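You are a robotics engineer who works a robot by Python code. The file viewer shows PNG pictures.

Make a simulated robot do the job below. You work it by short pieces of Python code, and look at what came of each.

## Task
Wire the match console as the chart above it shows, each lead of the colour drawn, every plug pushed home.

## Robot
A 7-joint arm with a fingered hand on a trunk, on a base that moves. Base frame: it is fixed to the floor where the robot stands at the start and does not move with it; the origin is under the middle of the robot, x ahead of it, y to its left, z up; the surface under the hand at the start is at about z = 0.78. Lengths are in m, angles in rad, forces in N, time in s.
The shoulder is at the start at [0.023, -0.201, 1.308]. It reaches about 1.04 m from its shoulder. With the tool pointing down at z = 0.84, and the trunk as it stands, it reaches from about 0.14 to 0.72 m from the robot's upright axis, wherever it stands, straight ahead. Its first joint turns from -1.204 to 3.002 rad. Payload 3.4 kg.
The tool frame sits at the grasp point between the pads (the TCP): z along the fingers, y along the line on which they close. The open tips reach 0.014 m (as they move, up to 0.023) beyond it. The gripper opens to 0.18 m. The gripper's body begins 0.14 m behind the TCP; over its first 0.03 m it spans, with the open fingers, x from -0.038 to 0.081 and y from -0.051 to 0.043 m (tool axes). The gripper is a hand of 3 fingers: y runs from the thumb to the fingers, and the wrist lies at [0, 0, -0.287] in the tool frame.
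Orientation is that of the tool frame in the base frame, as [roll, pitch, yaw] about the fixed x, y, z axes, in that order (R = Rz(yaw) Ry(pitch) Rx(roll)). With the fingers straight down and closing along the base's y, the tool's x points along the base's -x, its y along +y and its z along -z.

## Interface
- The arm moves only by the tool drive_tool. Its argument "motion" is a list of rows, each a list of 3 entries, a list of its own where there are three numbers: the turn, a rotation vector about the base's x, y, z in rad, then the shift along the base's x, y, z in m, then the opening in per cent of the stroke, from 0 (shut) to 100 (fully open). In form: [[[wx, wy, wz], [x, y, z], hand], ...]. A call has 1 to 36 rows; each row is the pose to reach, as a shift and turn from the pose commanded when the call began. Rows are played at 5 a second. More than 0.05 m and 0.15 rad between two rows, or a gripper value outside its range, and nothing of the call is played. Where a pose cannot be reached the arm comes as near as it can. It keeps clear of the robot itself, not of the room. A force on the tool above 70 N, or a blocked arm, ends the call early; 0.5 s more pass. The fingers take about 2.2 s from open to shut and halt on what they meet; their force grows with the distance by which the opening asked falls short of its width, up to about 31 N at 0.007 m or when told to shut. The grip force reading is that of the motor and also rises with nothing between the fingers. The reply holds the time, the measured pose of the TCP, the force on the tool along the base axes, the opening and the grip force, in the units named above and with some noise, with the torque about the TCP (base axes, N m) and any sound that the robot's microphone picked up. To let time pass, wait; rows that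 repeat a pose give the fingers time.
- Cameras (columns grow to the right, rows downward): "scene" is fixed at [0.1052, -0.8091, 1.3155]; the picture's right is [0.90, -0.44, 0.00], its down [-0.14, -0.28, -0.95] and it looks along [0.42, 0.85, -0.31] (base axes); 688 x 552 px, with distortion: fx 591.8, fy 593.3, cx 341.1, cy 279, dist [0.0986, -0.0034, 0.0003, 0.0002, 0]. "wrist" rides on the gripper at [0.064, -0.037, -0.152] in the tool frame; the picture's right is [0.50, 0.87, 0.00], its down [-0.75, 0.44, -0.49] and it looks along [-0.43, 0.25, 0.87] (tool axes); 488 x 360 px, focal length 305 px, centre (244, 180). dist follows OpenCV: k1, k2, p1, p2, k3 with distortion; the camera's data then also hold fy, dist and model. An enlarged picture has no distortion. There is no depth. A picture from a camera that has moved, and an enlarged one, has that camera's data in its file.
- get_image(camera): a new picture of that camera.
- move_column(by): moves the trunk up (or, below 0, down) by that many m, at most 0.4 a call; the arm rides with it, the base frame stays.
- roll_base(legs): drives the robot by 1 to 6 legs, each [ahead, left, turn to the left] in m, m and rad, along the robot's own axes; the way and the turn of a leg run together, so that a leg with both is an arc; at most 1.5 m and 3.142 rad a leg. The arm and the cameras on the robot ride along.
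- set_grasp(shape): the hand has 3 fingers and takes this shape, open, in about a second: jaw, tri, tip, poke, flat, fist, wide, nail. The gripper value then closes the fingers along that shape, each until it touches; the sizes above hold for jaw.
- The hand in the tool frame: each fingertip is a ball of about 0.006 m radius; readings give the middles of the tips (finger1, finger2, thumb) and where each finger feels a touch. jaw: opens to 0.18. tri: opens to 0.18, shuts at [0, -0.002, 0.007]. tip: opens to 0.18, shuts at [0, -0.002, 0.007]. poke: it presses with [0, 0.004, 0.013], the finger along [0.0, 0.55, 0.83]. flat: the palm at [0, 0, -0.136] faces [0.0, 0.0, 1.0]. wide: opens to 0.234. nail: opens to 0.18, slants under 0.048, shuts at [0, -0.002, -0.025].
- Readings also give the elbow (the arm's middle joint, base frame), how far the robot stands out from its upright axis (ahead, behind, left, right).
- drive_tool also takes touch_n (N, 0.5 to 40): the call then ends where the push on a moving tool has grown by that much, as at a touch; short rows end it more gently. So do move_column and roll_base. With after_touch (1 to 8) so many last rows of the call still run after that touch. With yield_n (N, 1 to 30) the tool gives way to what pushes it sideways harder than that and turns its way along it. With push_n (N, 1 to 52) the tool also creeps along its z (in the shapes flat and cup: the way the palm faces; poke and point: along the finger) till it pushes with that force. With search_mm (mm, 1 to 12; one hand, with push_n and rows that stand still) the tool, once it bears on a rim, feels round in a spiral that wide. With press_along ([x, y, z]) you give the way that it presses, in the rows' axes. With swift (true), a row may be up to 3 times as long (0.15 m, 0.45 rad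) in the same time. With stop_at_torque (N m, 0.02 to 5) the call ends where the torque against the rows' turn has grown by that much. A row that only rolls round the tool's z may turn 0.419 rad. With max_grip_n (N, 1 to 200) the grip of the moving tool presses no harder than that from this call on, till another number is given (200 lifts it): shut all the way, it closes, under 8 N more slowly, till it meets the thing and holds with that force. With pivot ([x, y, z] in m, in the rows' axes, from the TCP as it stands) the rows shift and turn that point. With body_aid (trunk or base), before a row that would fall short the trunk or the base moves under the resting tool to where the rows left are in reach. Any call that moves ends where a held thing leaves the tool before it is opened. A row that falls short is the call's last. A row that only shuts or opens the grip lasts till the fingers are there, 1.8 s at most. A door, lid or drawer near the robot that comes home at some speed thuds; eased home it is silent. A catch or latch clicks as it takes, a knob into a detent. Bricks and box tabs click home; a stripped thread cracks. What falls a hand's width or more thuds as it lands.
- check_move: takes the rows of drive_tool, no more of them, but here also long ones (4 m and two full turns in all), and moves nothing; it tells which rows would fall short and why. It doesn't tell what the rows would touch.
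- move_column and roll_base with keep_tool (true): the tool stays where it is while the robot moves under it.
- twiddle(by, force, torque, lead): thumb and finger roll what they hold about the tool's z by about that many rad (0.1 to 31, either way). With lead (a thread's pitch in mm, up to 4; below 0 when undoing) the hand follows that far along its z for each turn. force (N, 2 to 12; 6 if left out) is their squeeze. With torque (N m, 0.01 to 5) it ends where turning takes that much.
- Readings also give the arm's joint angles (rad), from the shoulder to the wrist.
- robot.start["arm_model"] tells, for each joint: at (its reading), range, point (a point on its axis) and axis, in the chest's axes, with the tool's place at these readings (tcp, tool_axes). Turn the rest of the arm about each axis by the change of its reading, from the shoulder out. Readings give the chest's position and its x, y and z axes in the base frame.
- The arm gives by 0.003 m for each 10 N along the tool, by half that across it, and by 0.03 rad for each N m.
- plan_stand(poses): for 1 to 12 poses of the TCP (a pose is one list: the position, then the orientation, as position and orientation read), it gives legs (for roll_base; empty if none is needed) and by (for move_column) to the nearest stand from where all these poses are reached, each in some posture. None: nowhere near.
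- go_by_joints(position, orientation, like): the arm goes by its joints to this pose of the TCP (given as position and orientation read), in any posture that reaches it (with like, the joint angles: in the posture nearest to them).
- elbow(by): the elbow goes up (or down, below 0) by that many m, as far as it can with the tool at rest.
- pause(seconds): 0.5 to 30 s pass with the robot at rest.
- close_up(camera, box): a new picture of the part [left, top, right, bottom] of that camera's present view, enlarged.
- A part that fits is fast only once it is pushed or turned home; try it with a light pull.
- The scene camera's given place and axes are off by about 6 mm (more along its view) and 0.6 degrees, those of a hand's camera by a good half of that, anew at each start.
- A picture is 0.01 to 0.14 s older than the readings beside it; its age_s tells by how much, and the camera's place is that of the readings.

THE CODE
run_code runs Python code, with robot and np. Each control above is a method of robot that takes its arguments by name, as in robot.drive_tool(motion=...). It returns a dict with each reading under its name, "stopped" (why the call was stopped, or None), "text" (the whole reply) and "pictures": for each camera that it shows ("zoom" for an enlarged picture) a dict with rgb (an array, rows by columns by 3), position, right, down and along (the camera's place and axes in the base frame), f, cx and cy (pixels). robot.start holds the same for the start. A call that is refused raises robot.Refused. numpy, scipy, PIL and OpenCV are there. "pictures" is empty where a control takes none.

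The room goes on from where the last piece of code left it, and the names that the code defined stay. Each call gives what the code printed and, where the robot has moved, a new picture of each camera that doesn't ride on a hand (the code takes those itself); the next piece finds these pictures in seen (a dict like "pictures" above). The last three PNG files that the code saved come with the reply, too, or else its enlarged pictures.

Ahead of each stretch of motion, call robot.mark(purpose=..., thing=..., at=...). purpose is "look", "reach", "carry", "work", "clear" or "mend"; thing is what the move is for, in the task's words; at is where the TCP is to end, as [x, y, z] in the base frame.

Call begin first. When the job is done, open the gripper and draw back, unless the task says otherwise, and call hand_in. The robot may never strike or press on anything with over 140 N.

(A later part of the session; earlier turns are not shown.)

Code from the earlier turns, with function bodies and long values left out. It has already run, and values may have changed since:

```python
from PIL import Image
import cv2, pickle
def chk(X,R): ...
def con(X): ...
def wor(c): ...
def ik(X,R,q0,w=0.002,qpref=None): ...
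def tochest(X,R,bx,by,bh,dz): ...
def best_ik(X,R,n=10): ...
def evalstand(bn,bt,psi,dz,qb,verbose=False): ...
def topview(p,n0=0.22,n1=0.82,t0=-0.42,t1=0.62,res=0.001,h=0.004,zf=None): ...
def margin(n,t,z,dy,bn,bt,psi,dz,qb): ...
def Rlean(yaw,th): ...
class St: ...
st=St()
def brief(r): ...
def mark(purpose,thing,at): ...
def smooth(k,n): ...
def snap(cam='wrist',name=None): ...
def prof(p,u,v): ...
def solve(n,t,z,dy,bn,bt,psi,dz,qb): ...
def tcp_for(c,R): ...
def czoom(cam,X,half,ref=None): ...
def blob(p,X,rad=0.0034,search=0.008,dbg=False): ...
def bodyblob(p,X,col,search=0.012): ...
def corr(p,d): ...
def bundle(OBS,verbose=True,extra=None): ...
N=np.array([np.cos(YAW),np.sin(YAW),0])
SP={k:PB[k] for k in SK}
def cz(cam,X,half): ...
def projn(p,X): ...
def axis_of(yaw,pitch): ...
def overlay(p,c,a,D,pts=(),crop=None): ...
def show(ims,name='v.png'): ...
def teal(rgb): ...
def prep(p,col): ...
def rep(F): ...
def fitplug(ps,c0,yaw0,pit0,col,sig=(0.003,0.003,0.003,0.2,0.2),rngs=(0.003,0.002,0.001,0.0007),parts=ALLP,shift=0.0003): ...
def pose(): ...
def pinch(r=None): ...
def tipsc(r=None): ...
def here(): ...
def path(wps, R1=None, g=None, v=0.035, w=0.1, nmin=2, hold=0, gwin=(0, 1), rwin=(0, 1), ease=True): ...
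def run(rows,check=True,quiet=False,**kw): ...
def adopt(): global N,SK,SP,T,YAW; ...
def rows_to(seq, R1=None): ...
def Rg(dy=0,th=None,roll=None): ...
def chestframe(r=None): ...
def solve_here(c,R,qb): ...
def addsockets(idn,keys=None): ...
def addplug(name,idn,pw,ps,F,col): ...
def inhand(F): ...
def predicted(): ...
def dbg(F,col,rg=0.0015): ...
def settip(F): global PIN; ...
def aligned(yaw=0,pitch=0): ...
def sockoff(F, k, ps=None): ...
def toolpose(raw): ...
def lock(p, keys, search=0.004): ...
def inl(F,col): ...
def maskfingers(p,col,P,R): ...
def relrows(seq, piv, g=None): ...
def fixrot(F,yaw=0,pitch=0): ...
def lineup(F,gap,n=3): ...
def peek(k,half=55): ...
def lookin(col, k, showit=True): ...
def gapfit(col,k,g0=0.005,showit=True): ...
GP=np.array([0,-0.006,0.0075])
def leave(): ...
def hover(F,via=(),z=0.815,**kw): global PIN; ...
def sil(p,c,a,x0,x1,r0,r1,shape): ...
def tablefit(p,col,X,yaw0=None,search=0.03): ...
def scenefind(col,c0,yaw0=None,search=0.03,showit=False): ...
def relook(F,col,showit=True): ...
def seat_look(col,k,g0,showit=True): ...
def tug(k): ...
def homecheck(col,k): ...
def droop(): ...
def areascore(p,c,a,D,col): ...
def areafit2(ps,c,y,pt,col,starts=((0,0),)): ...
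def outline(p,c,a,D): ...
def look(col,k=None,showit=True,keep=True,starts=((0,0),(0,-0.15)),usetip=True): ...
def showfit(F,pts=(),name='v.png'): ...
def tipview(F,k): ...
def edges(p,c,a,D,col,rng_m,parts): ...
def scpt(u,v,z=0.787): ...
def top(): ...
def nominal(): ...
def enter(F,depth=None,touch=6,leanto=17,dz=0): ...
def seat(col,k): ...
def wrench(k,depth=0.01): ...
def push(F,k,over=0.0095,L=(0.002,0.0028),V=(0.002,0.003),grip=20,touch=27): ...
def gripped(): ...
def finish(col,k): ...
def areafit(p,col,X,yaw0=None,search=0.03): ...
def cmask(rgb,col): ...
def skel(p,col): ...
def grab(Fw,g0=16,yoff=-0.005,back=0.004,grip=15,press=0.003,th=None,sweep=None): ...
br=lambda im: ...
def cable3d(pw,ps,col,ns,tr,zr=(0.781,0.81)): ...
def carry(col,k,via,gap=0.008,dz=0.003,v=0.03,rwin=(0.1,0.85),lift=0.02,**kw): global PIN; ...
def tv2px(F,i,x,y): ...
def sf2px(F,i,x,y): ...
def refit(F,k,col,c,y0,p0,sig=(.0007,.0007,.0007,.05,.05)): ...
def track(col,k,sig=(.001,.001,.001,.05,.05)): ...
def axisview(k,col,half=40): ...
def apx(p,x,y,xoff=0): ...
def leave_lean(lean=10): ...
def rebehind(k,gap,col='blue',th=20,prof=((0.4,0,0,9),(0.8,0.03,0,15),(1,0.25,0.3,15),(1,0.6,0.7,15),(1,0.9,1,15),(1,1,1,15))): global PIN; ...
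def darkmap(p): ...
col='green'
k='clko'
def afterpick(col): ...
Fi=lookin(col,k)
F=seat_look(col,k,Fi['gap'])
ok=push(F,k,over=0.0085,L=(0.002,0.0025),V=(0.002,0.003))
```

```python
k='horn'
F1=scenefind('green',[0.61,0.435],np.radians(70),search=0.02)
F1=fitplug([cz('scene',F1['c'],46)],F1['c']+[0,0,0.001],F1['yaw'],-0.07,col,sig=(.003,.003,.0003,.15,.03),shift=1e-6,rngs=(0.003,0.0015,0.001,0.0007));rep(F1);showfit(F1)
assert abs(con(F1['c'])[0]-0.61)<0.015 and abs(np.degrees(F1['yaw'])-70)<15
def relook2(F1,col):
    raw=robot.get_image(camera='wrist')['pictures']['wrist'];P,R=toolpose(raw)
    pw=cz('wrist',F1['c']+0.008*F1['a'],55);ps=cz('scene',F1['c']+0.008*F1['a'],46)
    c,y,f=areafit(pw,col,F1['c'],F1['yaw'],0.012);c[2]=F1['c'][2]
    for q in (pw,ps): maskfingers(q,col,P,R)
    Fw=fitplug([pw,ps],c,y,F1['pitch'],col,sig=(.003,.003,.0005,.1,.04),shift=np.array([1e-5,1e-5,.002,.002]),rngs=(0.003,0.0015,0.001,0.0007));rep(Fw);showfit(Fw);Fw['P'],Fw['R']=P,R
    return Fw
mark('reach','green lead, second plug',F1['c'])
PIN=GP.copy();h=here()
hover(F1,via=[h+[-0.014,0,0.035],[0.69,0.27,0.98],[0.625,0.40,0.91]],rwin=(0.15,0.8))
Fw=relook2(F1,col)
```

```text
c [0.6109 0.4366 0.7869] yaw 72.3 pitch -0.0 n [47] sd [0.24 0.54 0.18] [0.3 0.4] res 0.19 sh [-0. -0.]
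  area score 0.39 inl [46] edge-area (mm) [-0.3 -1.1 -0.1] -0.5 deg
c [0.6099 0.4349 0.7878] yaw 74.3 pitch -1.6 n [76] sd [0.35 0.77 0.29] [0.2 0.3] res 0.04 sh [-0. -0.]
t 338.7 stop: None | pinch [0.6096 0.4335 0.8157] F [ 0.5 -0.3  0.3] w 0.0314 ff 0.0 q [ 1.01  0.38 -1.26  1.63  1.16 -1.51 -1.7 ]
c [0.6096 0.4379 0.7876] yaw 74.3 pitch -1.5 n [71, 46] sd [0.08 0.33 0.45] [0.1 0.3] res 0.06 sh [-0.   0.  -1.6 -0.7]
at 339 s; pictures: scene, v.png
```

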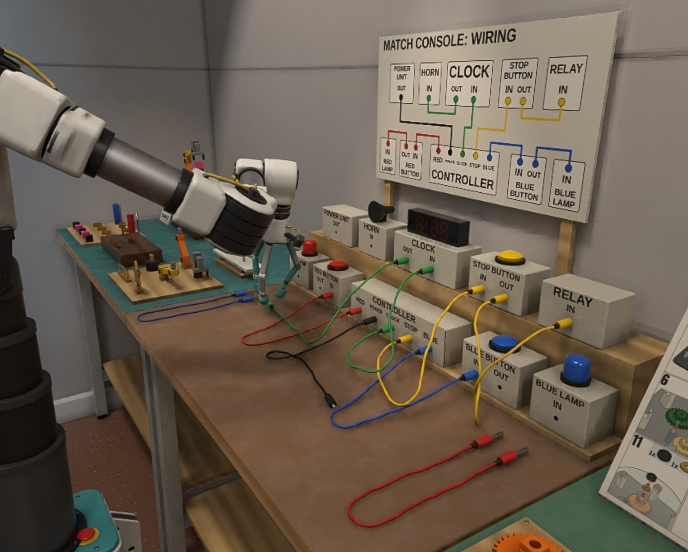

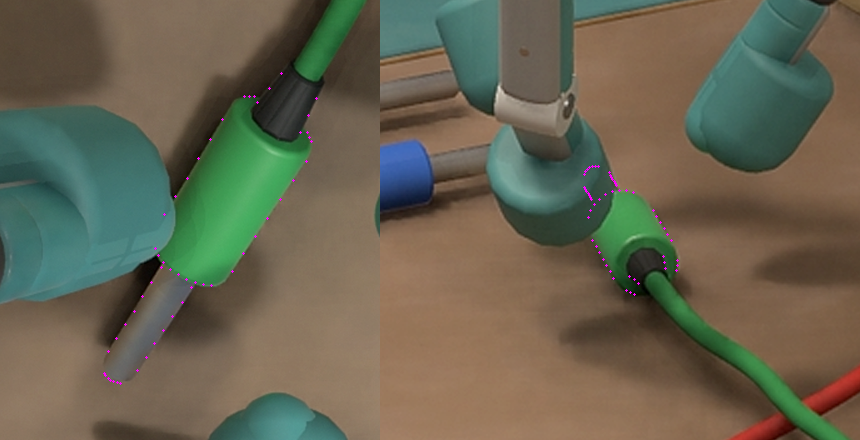

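```python
grab(Fw,back=0.0035,th=np.radians(13));gripped()
st.ch=np.array([-0.0035,-0.0045,0.0085]);st.ah=Rg(Fw['yaw'],np.radians(13)).T@axis_of(Fw['yaw'],-0.01)
F=look(col,None,starts=((0,0),(-0.15,0)),keep=False)
```

```text
t 341.5 stop: None | pinch [0.6095 0.4353 0.788 ] F [ 0.9 -1.2  3.7] w 0.02 ff 15.1 q [ 0.96  0.39 -1.25  1.59  1.15 -1.43 -1.75]
   > mean force: [0.39, -0.79, 4.31]
   > touch: [[0.0029, 0.0039, 0.0045], [-0.0031, 0.0039, 0.0066], [0.0, -0.0104, 0.0052]]
[[-0.0136 -0.0043  0.0038]
 [-0.0115  0.0041  0.0065]
 [ 0.0071 -0.0047  0.0014]]
tips [[4.8, 6.9, 4.6], [-4.2, 7.5, 3.9], [-0.3, -13.3, 5.7]]
area [0.6083 0.4357 0.7868] yaw 74.1 pitch -4.8 score 1.08
c [0.6083 0.436  0.7872] yaw 72.8 pitch -6.7 n [22, 9] sd [0.41 0.62 0.6 ] [0.3 0.5] res 0.07 sh [ 0.3 -0.4  0.  -0. ]
inl [26, 9] in hand [-3.5 -4.5  8.5] [-0.972 -0.001  0.235] lean 13.6
at 342 s; pictures: scene, v.png
```

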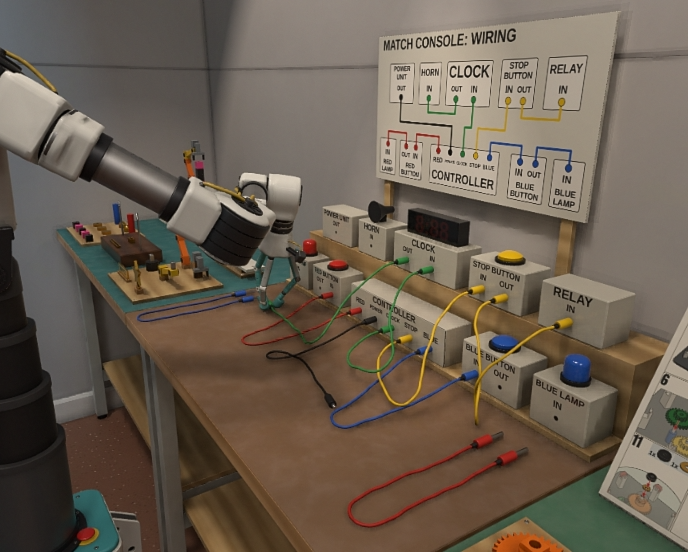

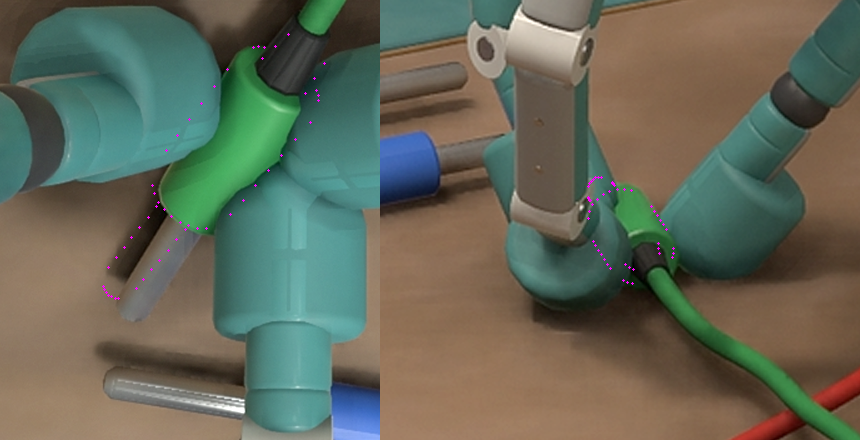

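```python
st.ch=np.array([-0.003,-0.0035,0.009]);st.ah=np.array([-0.98,0.01,0.19]);st.ah/=np.linalg.norm(st.ah)
mark('carry','green lead, second plug to the horn IN socket',SP[k]-0.055*N)
carry(col,k,[[0.64,0.44,0.88],[0.69,0.34,0.955],[0.75,0.29,0.957]],gap=0.010,v=0.03,rwin=(0.1,0.75))
F=look(col,k,starts=((0,0),(0,-0.15),(0,0.08)))
```

```text
t 346.2 stop: None | pinch [0.7951 0.2862 0.9418] F [ 0.2  0.4 -0.4] w 0.0195 ff 10.1 q [ 1.12  0.48 -1.02  1.52  1.05 -1.63 -0.67]
   > touch: [[0.0019, 0.0051, 0.0051], -, [0.0006, -0.0098, 0.007]]
lock [1.3 0.2] [-0.1  0. ]
area [0.7507 0.2846 0.9413] yaw 0.5 pitch -0.9 score 1.07
c [0.7508 0.2843 0.9416] yaw 0.3 pitch -2.1 n [41, 10] sd [0.29 0.22 0.44] [0.3 0.6] res 0.08 sh [ 0. -0.  0. -0.]
inl [41, 9] in hand [-2.6 -3.1  9.4] [-0.974  0.015  0.224] lean 13.0
socket - tip (mm) [10.7  2.2  2.5]
at 346 s; pictures: scene, v.png
```

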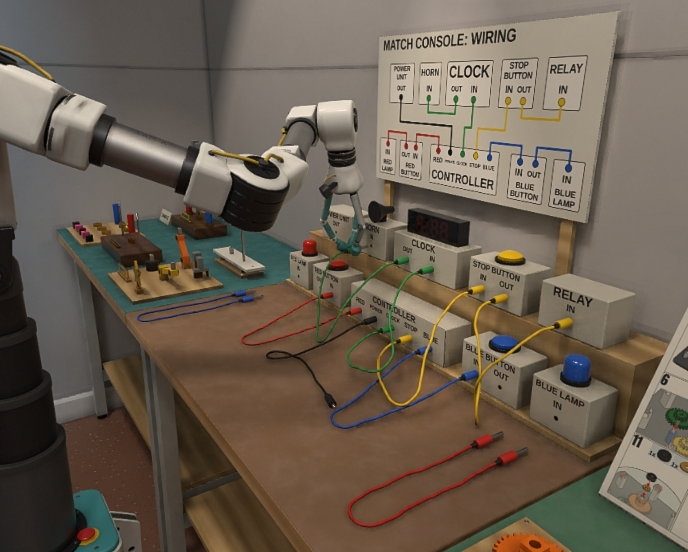

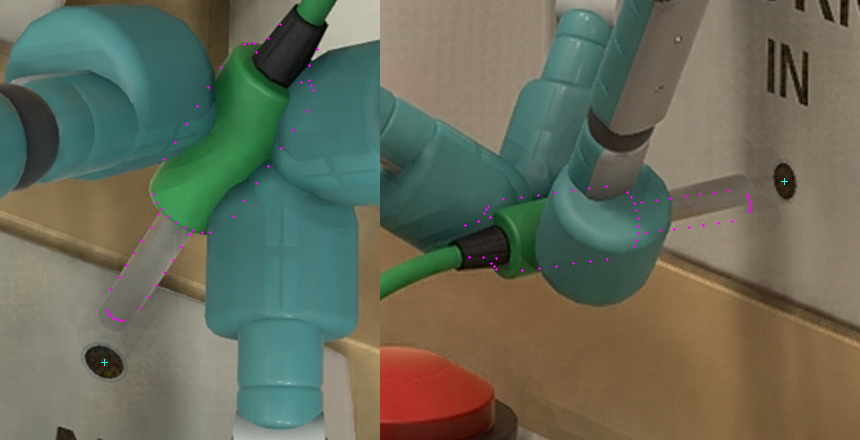

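```python
def look2(col,k,pitches=(0,0.04,0.08,0.12,-0.04,-0.08),yaws=(0,),showit=True):
    # edge fits from several starts, the one with most inliers in both views wins
    raw=robot.get_image(camera='wrist')['pictures']['wrist'];P,R=toolpose(raw)
    c=P+R@st.ch;a=R@st.ah;ac=con(a);y,p=np.arctan2(ac[1],ac[0]),np.arcsin(ac[2])
    pw=cz('wrist',c+0.019*a,60);ps=cz('scene',c+0.02*a,46);pw0=pw['position'].copy()
    for q in (pw,ps): prep(q,col)
    lw=ls=None
    if k: lw,ls=lock(pw,[k]),lock(ps,[k]);print('lock',None if lw is None else lw.round(1),None if ls is None else ls.round(1))
    c=c+pw['position']-pw0;best=None
    shift=np.array([0.0001 if lw is not None else 0.0008]*2+[0.0001 if ls is not None else 0.0003]*2)
    for dy in yaws:
      for dp in pitches:
        F=fitplug([pw,ps],c,y+dy,p+dp,col,sig=(.0015,.0015,.0015,.05,.05),shift=shift,rngs=(0.002,0.0015,0.001,0.0007));F['inl']=inl(F,col);F['sc']=F['inl'][0]+2*F['inl'][1]
        print('  start %.2f %.2f ->'%(dy,dp),con(F['c']).round(4),'yaw %.1f pitch %.1f'%(np.degrees(F['yaw']),np.degrees(F['pitch'])),F['inl'])
        if best is None or F['sc']>best['sc']: best=F
    F=best;rep(F);dP=F['ps'][0]['position']-pw0;st.ch=R.T@(F['c']-P-dP);st.ah=R.T@F['a'];F['P'],F['R']=P+dP,R
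    print('in hand',(st.ch*1000).round(1),st.ah.round(3),'lean %.1f'%np.degrees(np.arcsin(st.ah[2])))
    if k: F['d']=con(SP[k]-F['tip']);print('socket - tip (mm)',(F['d']*1000).round(1))
    if showit: showfit(F,[SP[k]] if k else [])
    return F
F=look2(col,k,pitches=(0.04,0.08,0.12));tipview(F,k)
```

```text
lock [1.3 0.2] [-0.1  0. ]
  start 0.00 0.04 -> [0.7509 0.2842 0.9414] yaw -0.9 pitch 2.4 [46, 20]
  start 0.00 0.08 -> [0.7509 0.2842 0.9414] yaw -0.9 pitch 2.5 [46, 20]
  start 0.00 0.12 -> [0.7509 0.2842 0.9413] yaw -0.8 pitch 2.5 [46, 20]
c [0.7509 0.2842 0.9414] yaw -0.9 pitch 2.4 n [45, 20] sd [0.23 0.22 0.26] [0.3 0.4] res 0.07 sh [ 0. -0.  0. -0.]
in hand [-2.6 -3.2  9.6] [-0.99   0.004  0.144] lean 8.3
socket - tip (mm) [10.7  3.3 -0.9]
at 346 s; pictures: v.png, v2.png
```

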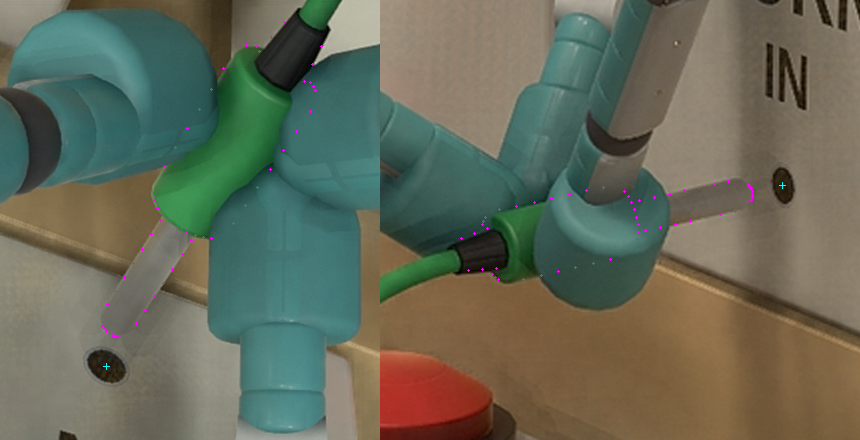

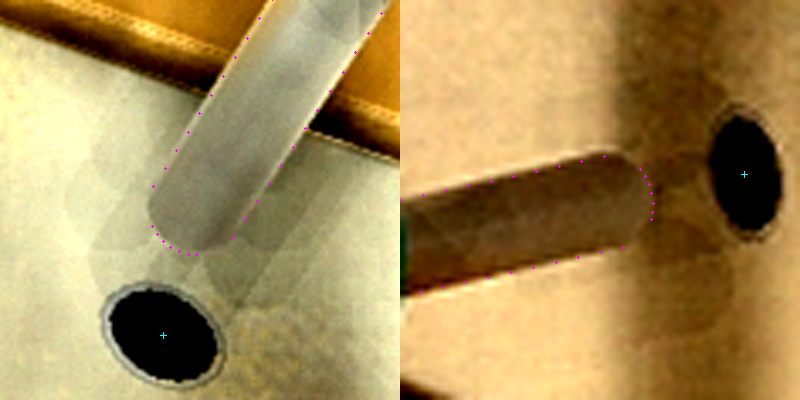

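```python
run(lineup(F,0.006,2),check=False);F=look2(col,k,pitches=(0,0.04,-0.04));tipview(F,k)
```

```text
t 347.0 stop: None | pinch [0.8007 0.2892 0.9401] F [ 0.4 -0.2  0. ] w 0.0195 ff 10.7 q [ 1.16  0.44 -1.02  1.44  1.09 -1.65 -0.72]
   > touch: [[0.0025, 0.0052, 0.0046], -, [-0.0002, -0.0102, 0.0068]]
lock [-0.1  1.9] [0. 0.]
  start 0.00 0.00 -> [0.7557 0.2874 0.9421] yaw -0.3 pitch 0.3 [48, 20]
  start 0.00 0.04 -> [0.7557 0.2874 0.9421] yaw -0.3 pitch 0.4 [47, 20]
  start 0.00 -0.04 -> [0.7557 0.2874 0.9422] yaw -0.1 pitch 0.0 [49, 19]
c [0.7557 0.2874 0.9421] yaw -0.3 pitch 0.3 n [40, 21] sd [0.22 0.21 0.25] [0.3 0.4] res 0.05 sh [ 0. -0.  0. -0.]
in hand [-2.6 -3.2  9.3] [-0.99  -0.001  0.14 ] lean 8.0
socket - tip (mm) [ 5.8 -0.4  0. ]
at 347 s; pictures: scene, v.png, v2.png
```

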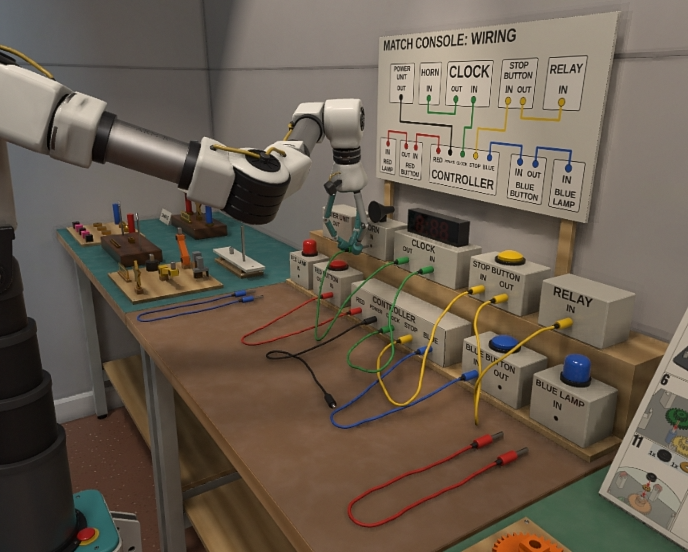

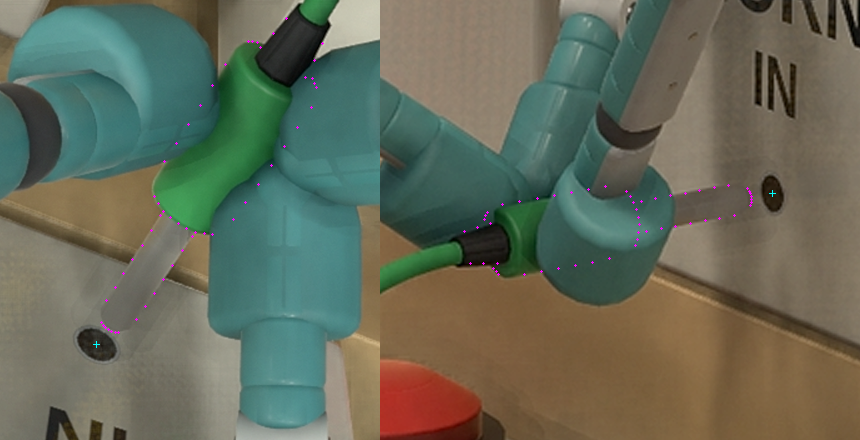

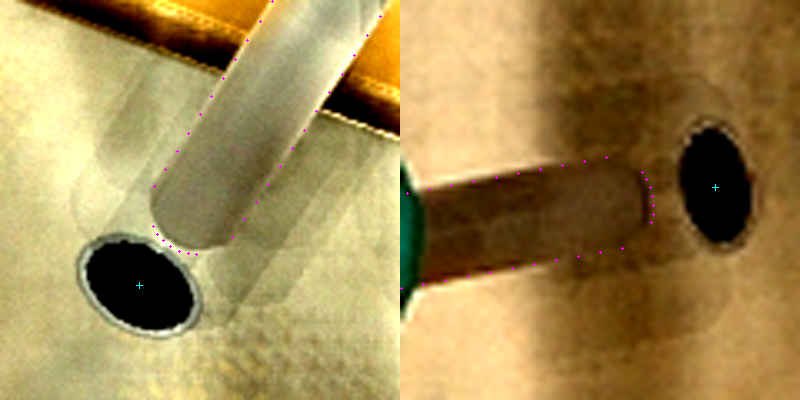

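```python
mark('work','green lead plug into the horn IN socket',SP[k]-0.036*N)
r=enter(F,dz=-0.0002,leanto=17);wrench(k);Fi=lookin(col,k)
assert r['stopped'] is None and Fi['gap']<0.021
rebehind(k,Fi['gap'],col,th=22);F=seat_look(col,k,Fi['gap'])
```

```text
t 349.5 stop: None | pinch [0.8184 0.2901 0.948 ] F [-3.1 -0.3 -0.6] w 0.0191 ff 14.8 q [ 1.11  0.48 -1.03  1.53  0.98 -1.54 -0.7 ]
   > touch: [[0.002, 0.0053, 0.0049], [-0.0022, 0.0051, 0.0084], [0.0003, -0.0102, 0.0054]]
F [-3.1 -0.3 -0.6] M at socket [-0.01   0.026  0.   ]
c [0.7737 0.2868 0.9424] yaw -0.3 pitch 0.0 n [3, 3] sd [1.4  0.49 0.36] [1.7 1.5] res 0.00 sh [-0.1  0.1 -0.  -0. ]
gap to face 17.8 mm in hand [-1.2 -5.7 10.4] lean 16.6
t 351.3 stop: None | pinch [0.7451 0.2861 0.9416] F [ 0.2 -0.2  0.9] w 0.0257 ff 0.0 q [ 1.07  0.52 -1.1   1.71  0.81 -1.61 -0.56]
   > touch: [-, [-0.0144, 0.005, 0.0105], -]
c [0.7747 0.2874 0.9412] yaw 0.7 pitch 1.0 n [29, 21] sd [0.59 0.7  0.33] [0.5 0.7] res 0.03 sh [-1.  -0.6 -0.  -0.1]
gap 16.8 [29, 22] sleeve - tips (mm) [11.7  1.9 -1.4]
at 351 s; pictures: scene, v.png
```

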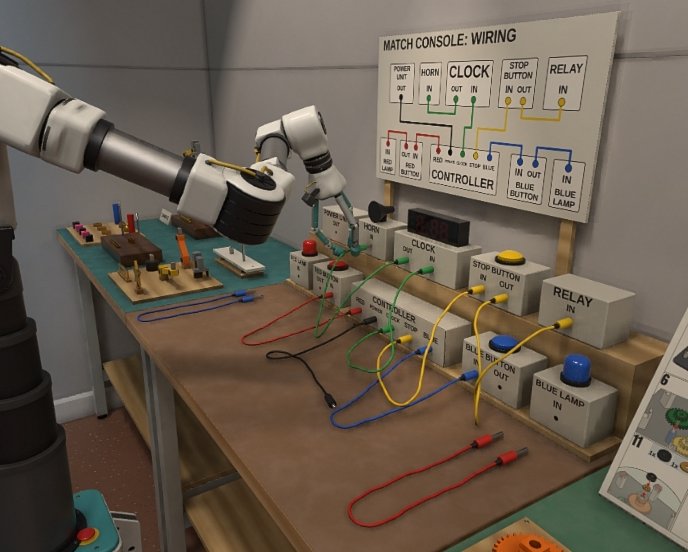

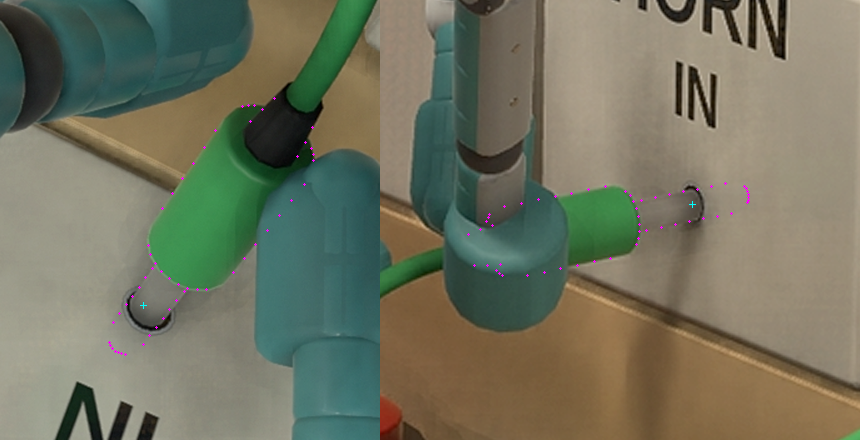

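```python
F['off'][2]-=0.0005
ok=push(F,k,over=0.0078,L=(0.0015,0.002),V=(0.0025,0.0035));print(ok);homecheck(col,k);axisview(k,col)
if ok:
    finish(col,k);top()
```

```text
t 354.5 stop: None | pinch [0.7706 0.2883 0.9405] F [-27.3  -3.3  -0.7] w 0.0098 ff 19.9 q [ 1.11  0.46 -1.11  1.57  0.83 -1.57 -0.62]
   > touch: [-, -, [0.0, -0.0044, 0.0062]]
   > heard: snap
[-35.8906  -5.6405  -0.9092]
F [-27.3  -3.3  -0.7] M at socket [ 0.012 -0.025  0.127]
True
horn gap -0.5 +- 0.3 20
t 355.9 stop: None | pinch [0.7671 0.2867 0.9415] F [-0.9  0.4 -0.3] w 0.0081 ff 9.3 q [ 1.09  0.48 -1.11  1.62  0.81 -1.58 -0.6 ]
   > touch: [-, -, [-0.0004, -0.0035, 0.0066]]
F [-0.9  0.4 -0.3] M at socket [-0.001 -0.002 -0.011]
t 357.6 stop: None | pinch [0.7603 0.2865 0.947 ] F [-0.5 -0.  -0.3] w 0.0315 ff 0.0 q [ 1.09  0.49 -1.1   1.66  0.81 -1.59 -0.59]
horn gap -0.6 +- 0.3 18
at 358 s; pictures: scene, v.png, top.png
```

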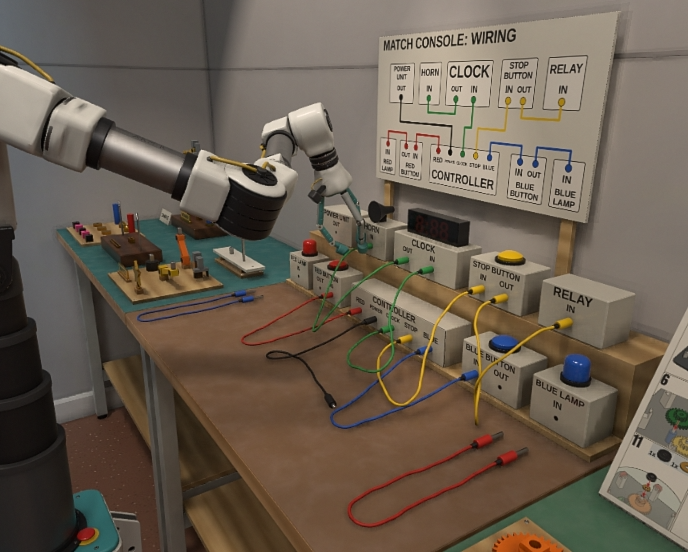

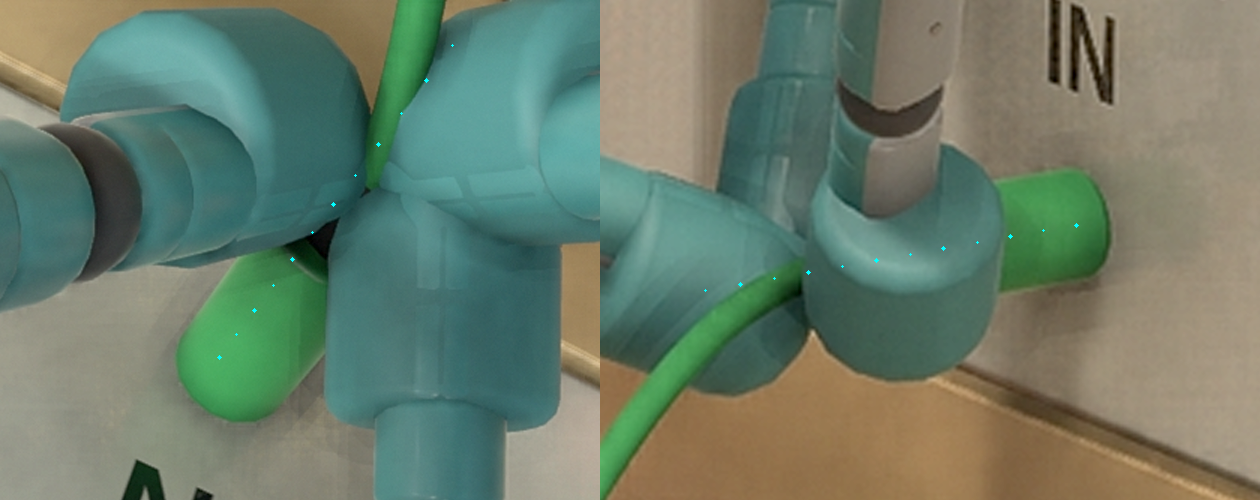

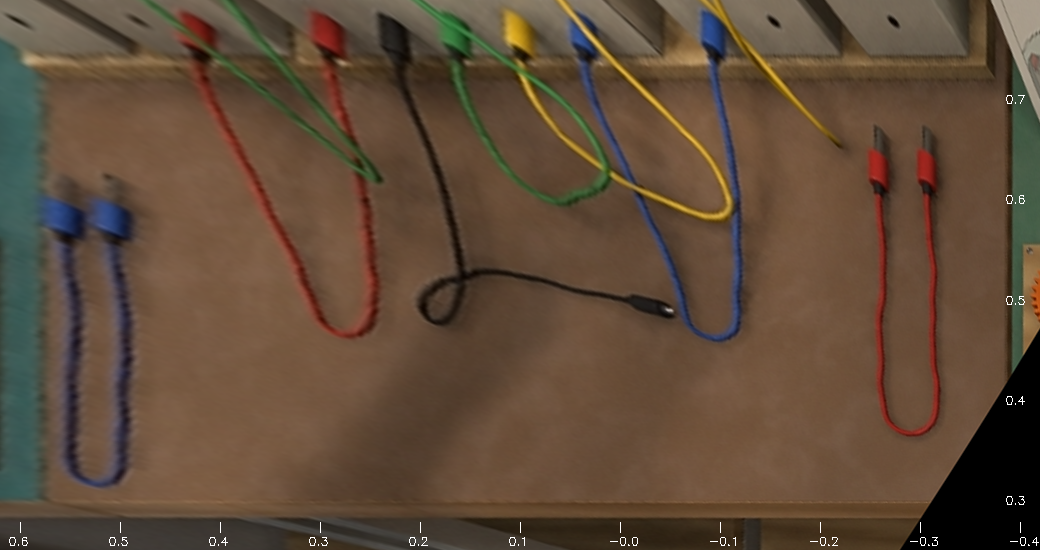

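```python
for j in robot.start['arm_model']['joints'] if 'joints' in robot.start['arm_model'] else []: print(j.get('range'))
print(robot.start['arm_model'].keys())
q0=np.array(st.r['joint angles']);PIN=GP.copy()
for c,th in (([0.582,0.50,0.787],10),([0.52,0.48,1.0],20),([0.46,0.42,1.2],35),([0.46,0.30,1.22],35),([0.46,0.2,1.22],35),([0.46,0.1,1.22],35),([0.46,0.1,1.22],20),([0.46,0.3,1.22],50)):
    q,e,el=solve_here(np.array(c),Rg(0,np.radians(th)),q0);print(c,th,q.round(2),'%.4f'%e,el.round(2));q0=q
p=robot.close_up(camera='scene',box=[420,280,620,440])['pictures']['zoom'];Image.fromarray(br(p['rgb'])).save('z.png')
F1=scenefind('blue',[0.582,0.50],0.0,search=0.012)
```

```text
dict_keys(['at', 'range', 'point', 'axis', 'slides', 'tcp', 'tool_axes'])
[0.582, 0.5, 0.787] 10 [ 0.83  0.2  -1.27  1.69  0.69 -1.59 -0.26] 0.0000 [0.36 0.16 1.03]
[0.52, 0.48, 1.0] 20 [ 0.96  0.29 -1.13  2.27  0.8  -1.95  0.04] 0.0000 [0.38 0.12 1.08]
[0.46, 0.42, 1.2] 35 [ 1.56  0.43 -1.01  2.46  1.39 -1.96  0.43] 0.0522 [0.44 0.07 1.3 ]
[0.46, 0.3, 1.22] 35 [ 2.92  0.83 -2.29  2.46  1.98 -0.92 -0.09] 0.0685 [ 0.16 -0.06  1.56]
[0.46, 0.2, 1.22] 35 [ 2.92  1.3  -2.28  2.46  1.93 -1.23 -0.36] 0.0637 [ 0.13 -0.16  1.41]
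[0.46, 0.1, 1.22] 35 [ 0.48  2.52 -0.25  2.46  2.55 -0.54 -1.2 ] 0.0195 [-0.04 -0.03  1.58]
[0.46, 0.1, 1.22] 20 [ 0.31  2.51 -0.02  2.37  2.49 -0.81 -1.06] 0.0000 [ 0.02 -0.03  1.6 ]
[0.46, 0.3, 1.22] 50 [ 0.08  2.52  0.51  2.46  2.12 -0.57 -0.2 ] 0.1255 [ 0.08 -0.01  1.61]
c [0.5777 0.499  0.7869] yaw -0.0 pitch -0.6 n [62] sd [0.25 0.5  0.18] [0.8 0.4] res 0.03 sh [-0. -0.]
  area score 0.64 inl [61] edge-area (mm) [-0.  -0.8 -0.1] 2.9 deg
at 358 s; pictures: z.png
```

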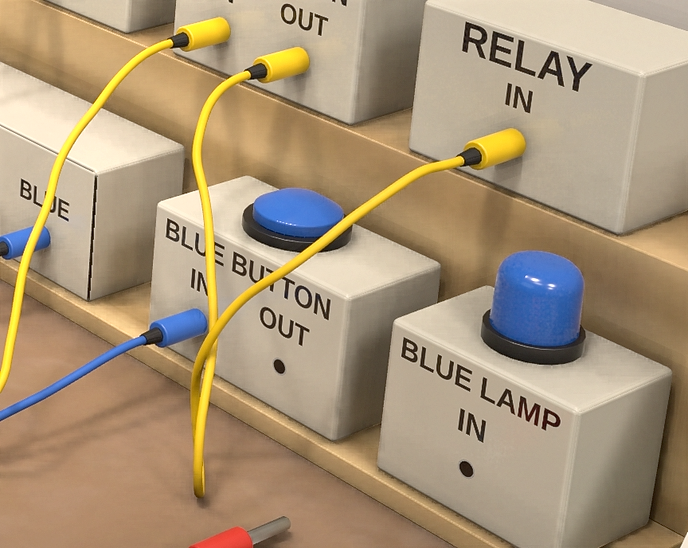

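```python
print(np.round(robot.start['arm_model']['range'],2).tolist())
qs=np.array([0.96,0.5,-1.1,2.0,0.85,-1.7,-0.3])
for t in (0.45,0.3,0.15):
  for n in (0.46,0.54,0.62):
    for z in (1.1,1.2):
      out=[]
      for th in (10,25):
        q,e,el=solve_here(np.array([n,t,z]),Rg(0,np.radians(th)),qs);out.append('%s %.3f'%(q.round(1),e))
      print(n,t,z,*out)
```

```text
[[-1.15, 2.97], [-0.4, 2.57], [-2.57, 2.57], [0.03, 2.51], [-2.86, 2.86], [-2.01, 2.01], [-3.0, 3.0]]
0.46 0.45 1.1 [ 1.4  0.4 -1.1  2.3  1.5 -1.9  0.3] 0.000 [ 1.3  0.4 -1.1  2.5  1.2 -2.   0.4] 0.026
0.46 0.45 1.2 [ 1.6  0.4 -1.   2.2  1.7 -1.9  0.3] 0.000 [ 1.5  0.4 -1.   2.5  1.5 -2.   0.4] 0.003
0.54 0.45 1.1 [ 1.4  0.3 -1.1  2.1  1.4 -1.9  0.1] 0.000 [ 1.2  0.4 -1.   2.4  1.  -1.9  0.1] 0.000
0.54 0.45 1.2 [ 1.6  0.3 -1.1  2.   1.6 -1.9  0.1] 0.000 [ 1.5  0.4 -1.   2.3  1.3 -1.9  0.2] 0.000
0.62 0.45 1.1 [ 1.3  0.3 -1.   1.8  1.3 -1.9 -0.2] 0.000 [ 1.2  0.3 -1.   2.1  0.9 -1.9 -0.1] 0.000
0.62 0.45 1.2 [ 1.6  0.3 -1.1  1.7  1.5 -1.9 -0.1] 0.000 [ 1.4  0.3 -0.9  2.   1.2 -1.9 -0.1] 0.000
0.46 0.3 1.1 [ 2.8  0.5 -2.5  2.5  2.1 -0.7 -0.2] 0.004 [ 1.1  0.7 -0.7  2.5  1.4 -2.  -0. ] 0.069
0.46 0.3 1.2 [ 1.6  0.8 -0.9  2.4  1.9 -1.9  0.1] 0.000 [ 2.9  0.7 -2.3  2.5  2.1 -0.9 -0.2] 0.036
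0.54 0.3 1.1 [ 1.3  0.7 -0.9  2.3  1.5 -1.9 -0.1] 0.000 [ 0.9  0.7 -0.7  2.5  1.1 -2.  -0.2] 0.011
0.54 0.3 1.2 [ 1.6  0.7 -1.   2.2  1.7 -1.9 -0.1] 0.000 [ 1.3  0.7 -0.7  2.4  1.4 -1.9 -0. ] 0.000
0.62 0.3 1.1 [ 1.3  0.6 -0.9  2.   1.4 -1.9 -0.3] 0.000 [ 1.1  0.7 -0.8  2.3  1.1 -1.8 -0.3] 0.000
0.62 0.3 1.2 [ 1.6  0.6 -1.   1.9  1.6 -1.9 -0.3] 0.000 [ 1.3  0.6 -0.7  2.2  1.3 -1.9 -0.2] 0.000
0.46 0.15 1.1 [ 2.8  1.2 -2.5  2.5  1.9 -1.2 -0.5] 0.008 [ 2.8  1.4 -2.5  2.5  1.7 -1.2 -0.5] 0.056
0.46 0.15 1.2 [ 1.5  1.2 -0.7  2.4  1.9 -1.9 -0.3] 0.000 [ 2.9  1.4 -2.3  2.5  1.9 -1.4 -0.5] 0.027
0.54 0.15 1.1 [ 1.1  1.  -0.7  2.3  1.5 -1.9 -0.5] 0.000 [ 0.6  0.9 -0.1  2.5  1.3 -2.  -0.5] 0.002
0.54 0.15 1.2 [ 1.5  1.  -0.9  2.2  1.8 -1.9 -0.4] 0.000 [ 1.1  1.2 -0.5  2.4  1.6 -1.7 -0.4] 0.000
0.62 0.15 1.1 [ 1.2  0.9 -0.7  2.   1.4 -1.9 -0.6] 0.000 [ 1.   1.1 -0.6  2.2  1.3 -1.6 -0.5] 0.000
0.62 0.15 1.2 [ 1.5  0.9 -0.9  1.9  1.6 -1.9 -0.6] 0.000 [ 1.2  1.  -0.6  2.2  1.4 -1.8 -0.5] 0.000
at 358 s; pictures: none, as the robot has not moved
```

```python
col='blue';k='bbo'
mark('reach','blue lead, first plug',F1['c'])
PIN=GP.copy();h=here()
hover(F1,via=[h+[-0.014,0,0.035],[0.68,0.38,0.98],[0.595,0.48,0.90]],rwin=(0.15,0.8))
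Fw=relook(F1,col)
```

```text
t 361.2 stop: None | pinch [0.5755 0.4995 0.8154] F [-0.8 -0.7  0.7] w 0.031 ff 0.2 q [ 0.92  0.23 -1.34  1.76  0.78 -1.61 -0.16]
c [0.5765 0.5018 0.787 ] yaw -1.1 pitch -1.1 n [72] sd [0.2  0.07 0.2 ] [0.2 0.5] res 0.03 sh [-0.  0.]
  area score 1.06 inl [72] edge-area (mm) [ 0.   0.1 -0. ] 0.6 deg
wrist - scene (mm) [-1.2  2.8  0.1]
at 361 s; pictures: scene, v.png
```

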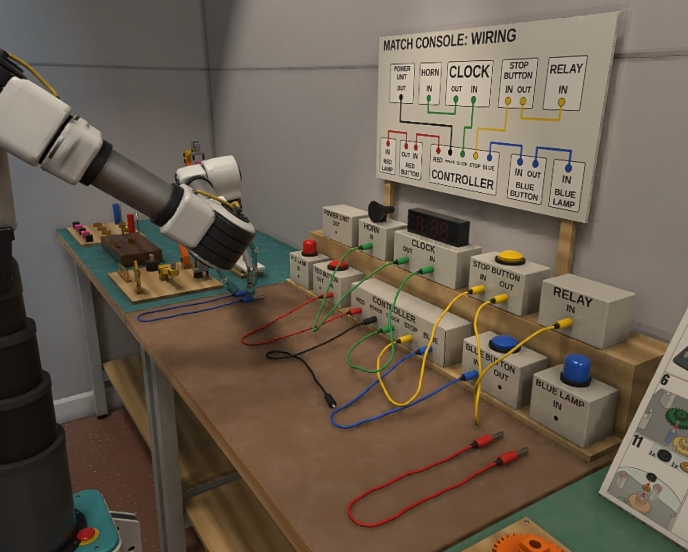

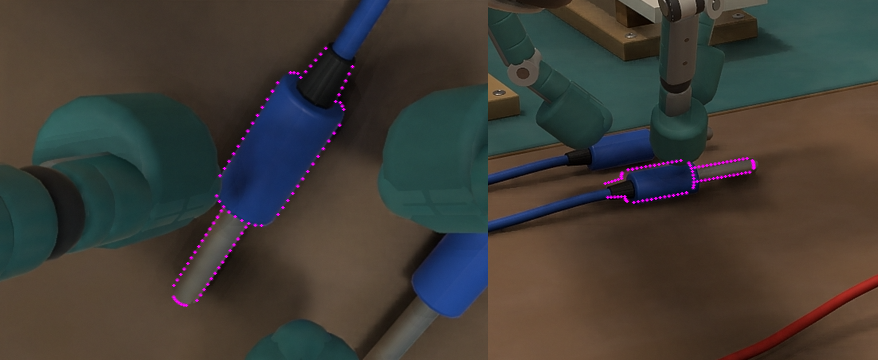

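```python
grab(Fw,back=0.0034,th=np.radians(14));gripped()
f=np.array(st.r['fingertips']);print(f[0,0])
pw=cz('wrist',Fw['c'],70);ps=cz('scene',Fw['c'],46);show([br(pw['rgb']),br(ps['rgb'])],'v2.png')
PIN=GP.copy();h=here()
rows=path([h+[0,0,0.03],[0.54,0.495,0.95],[0.495,0.47,1.13],[0.485,0.40,1.225],[0.485,0.30,1.23]],Rg(0,np.radians(9)),v=0.03)
print(len(rows),robot.check_move(motion=rows)['text'])
```

```text
t 363.9 stop: None | pinch [0.5735 0.501  0.7875] F [0.1 0.9 2.6] w 0.0214 ff 15.0 q [ 0.86  0.26 -1.38  1.78  0.65 -1.51 -0.12]
   > mean force: [-0.17, 0.58, 2.09]
   > touch: [[0.0047, 0.0025, 0.0055], [-0.0041, 0.002, 0.0078], [-0.0003, -0.0123, 0.0054]]
[[-0.0092  0.0113  0.0044]
 [-0.0011  0.0097  0.0067]
 [-0.0035 -0.0117  0.0014]]
tips [[5.7, 6.4, 3.8], [-2.8, 5.3, 3.4], [-0.3, -16.6, 5.1]]
0.0057
24 every row is in reach
fingertips at the last pose, as now bent (base frame): [[0.439, 0.366, 1.232], [0.448, 0.367, 1.234], [0.447, 0.345, 1.23]]
at 364 s; pictures: scene, v2.png
```

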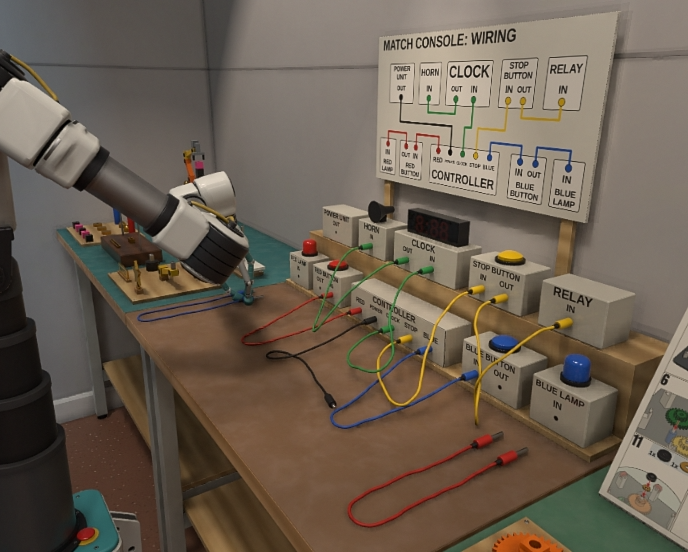

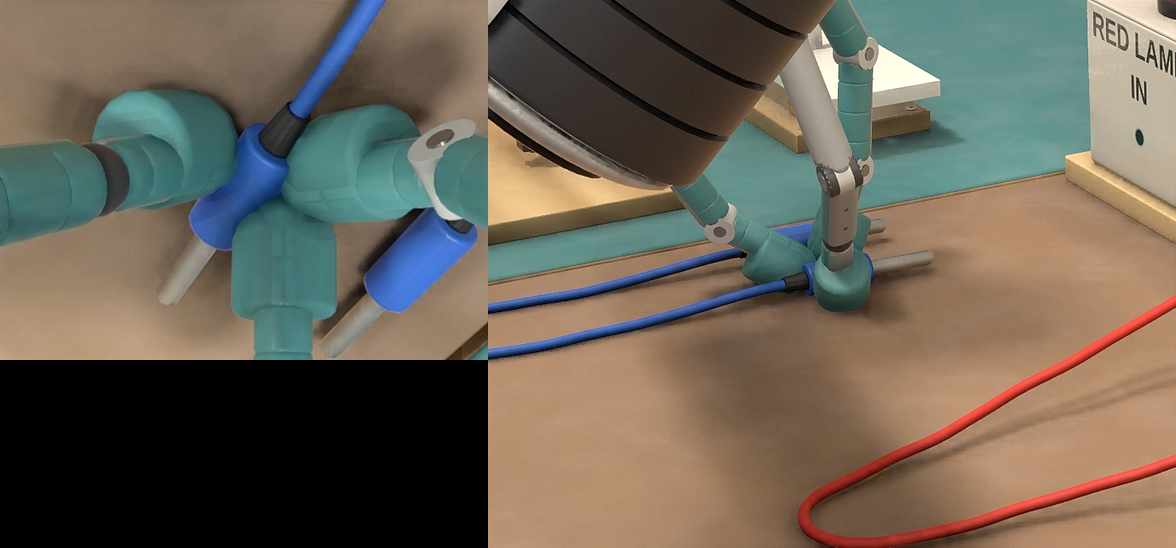

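```python
mark('carry','blue lead, first plug to the blue button OUT socket',SP[k]-0.055*N)
run(rows)
print(np.array(st.r['fingertips'])*1000)
w=robot.get_image(camera='wrist')['pictures']['wrist'];Image.fromarray(cv2.resize(br(w['rgb']),None,fx=2,fy=2,interpolation=cv2.INTER_CUBIC)).save('w.png');top()
```

```text
t 369.1 stop: None | pinch [0.4842 0.3003 1.2291] F [-0.2  0.7 -0.4] w 0.0208 ff 10.5 q [ 1.91  0.79 -1.23  2.23  1.96 -1.77 -0.02]
   > touch: [[0.0069, 0.0006, 0.0083], [-0.008, 0.0007, 0.0099], [-0.0003, -0.0118, 0.0056]]
[[  6.7   5.5   4.9]
 [ -7.3   4.1   4.8]
 [  1.2 -14.2   5. ]]
at 370 s; pictures: scene, w.png, top.png
```

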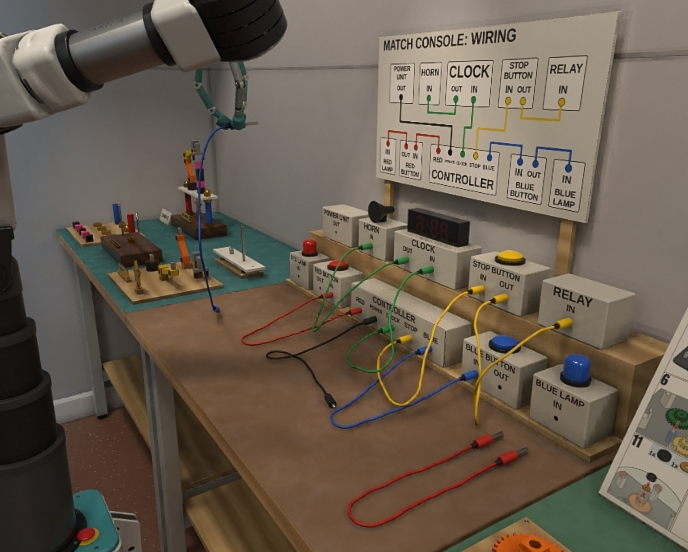

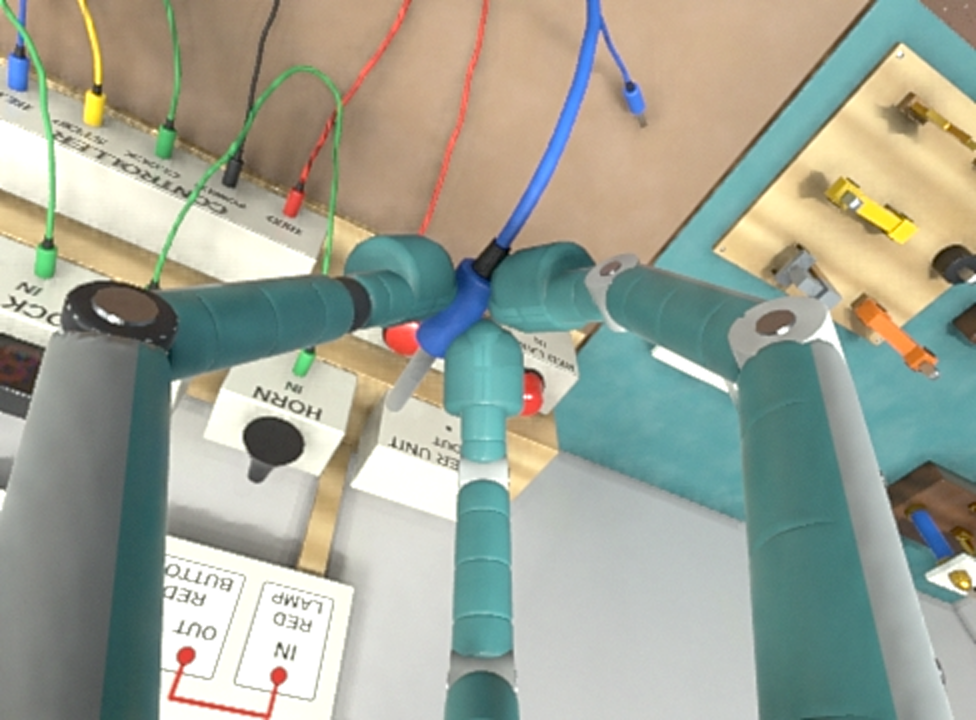

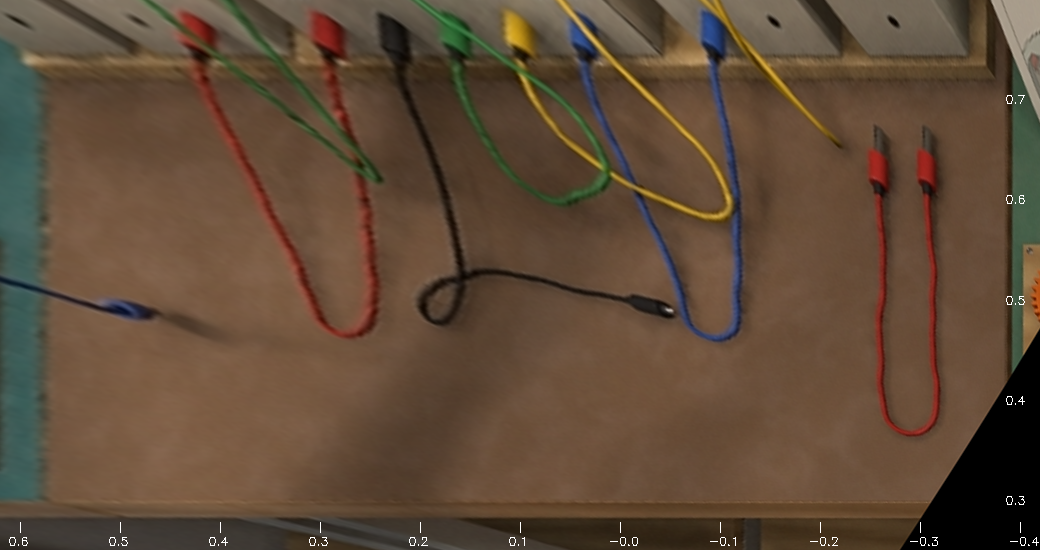

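```python
r=robot.roll_base(legs=[[-0.008,-0.30,0]]);st.r=r;print(r['stopped'],r['robot x, y, heading'],here(),r['gripper_width'],r['finger_force'])
w=robot.get_image(camera='wrist')['pictures']['wrist'];Image.fromarray(cv2.resize(br(w['rgb']),None,fx=2,fy=2,interpolation=cv2.INTER_CUBIC)).save('w.png');top()
```

```text
None [0.0231, 0.1088, 0.133] [ 0.4817 -0.0029  1.2299] 0.0208 10.8
at 373 s; pictures: scene, w.png, top.png
```

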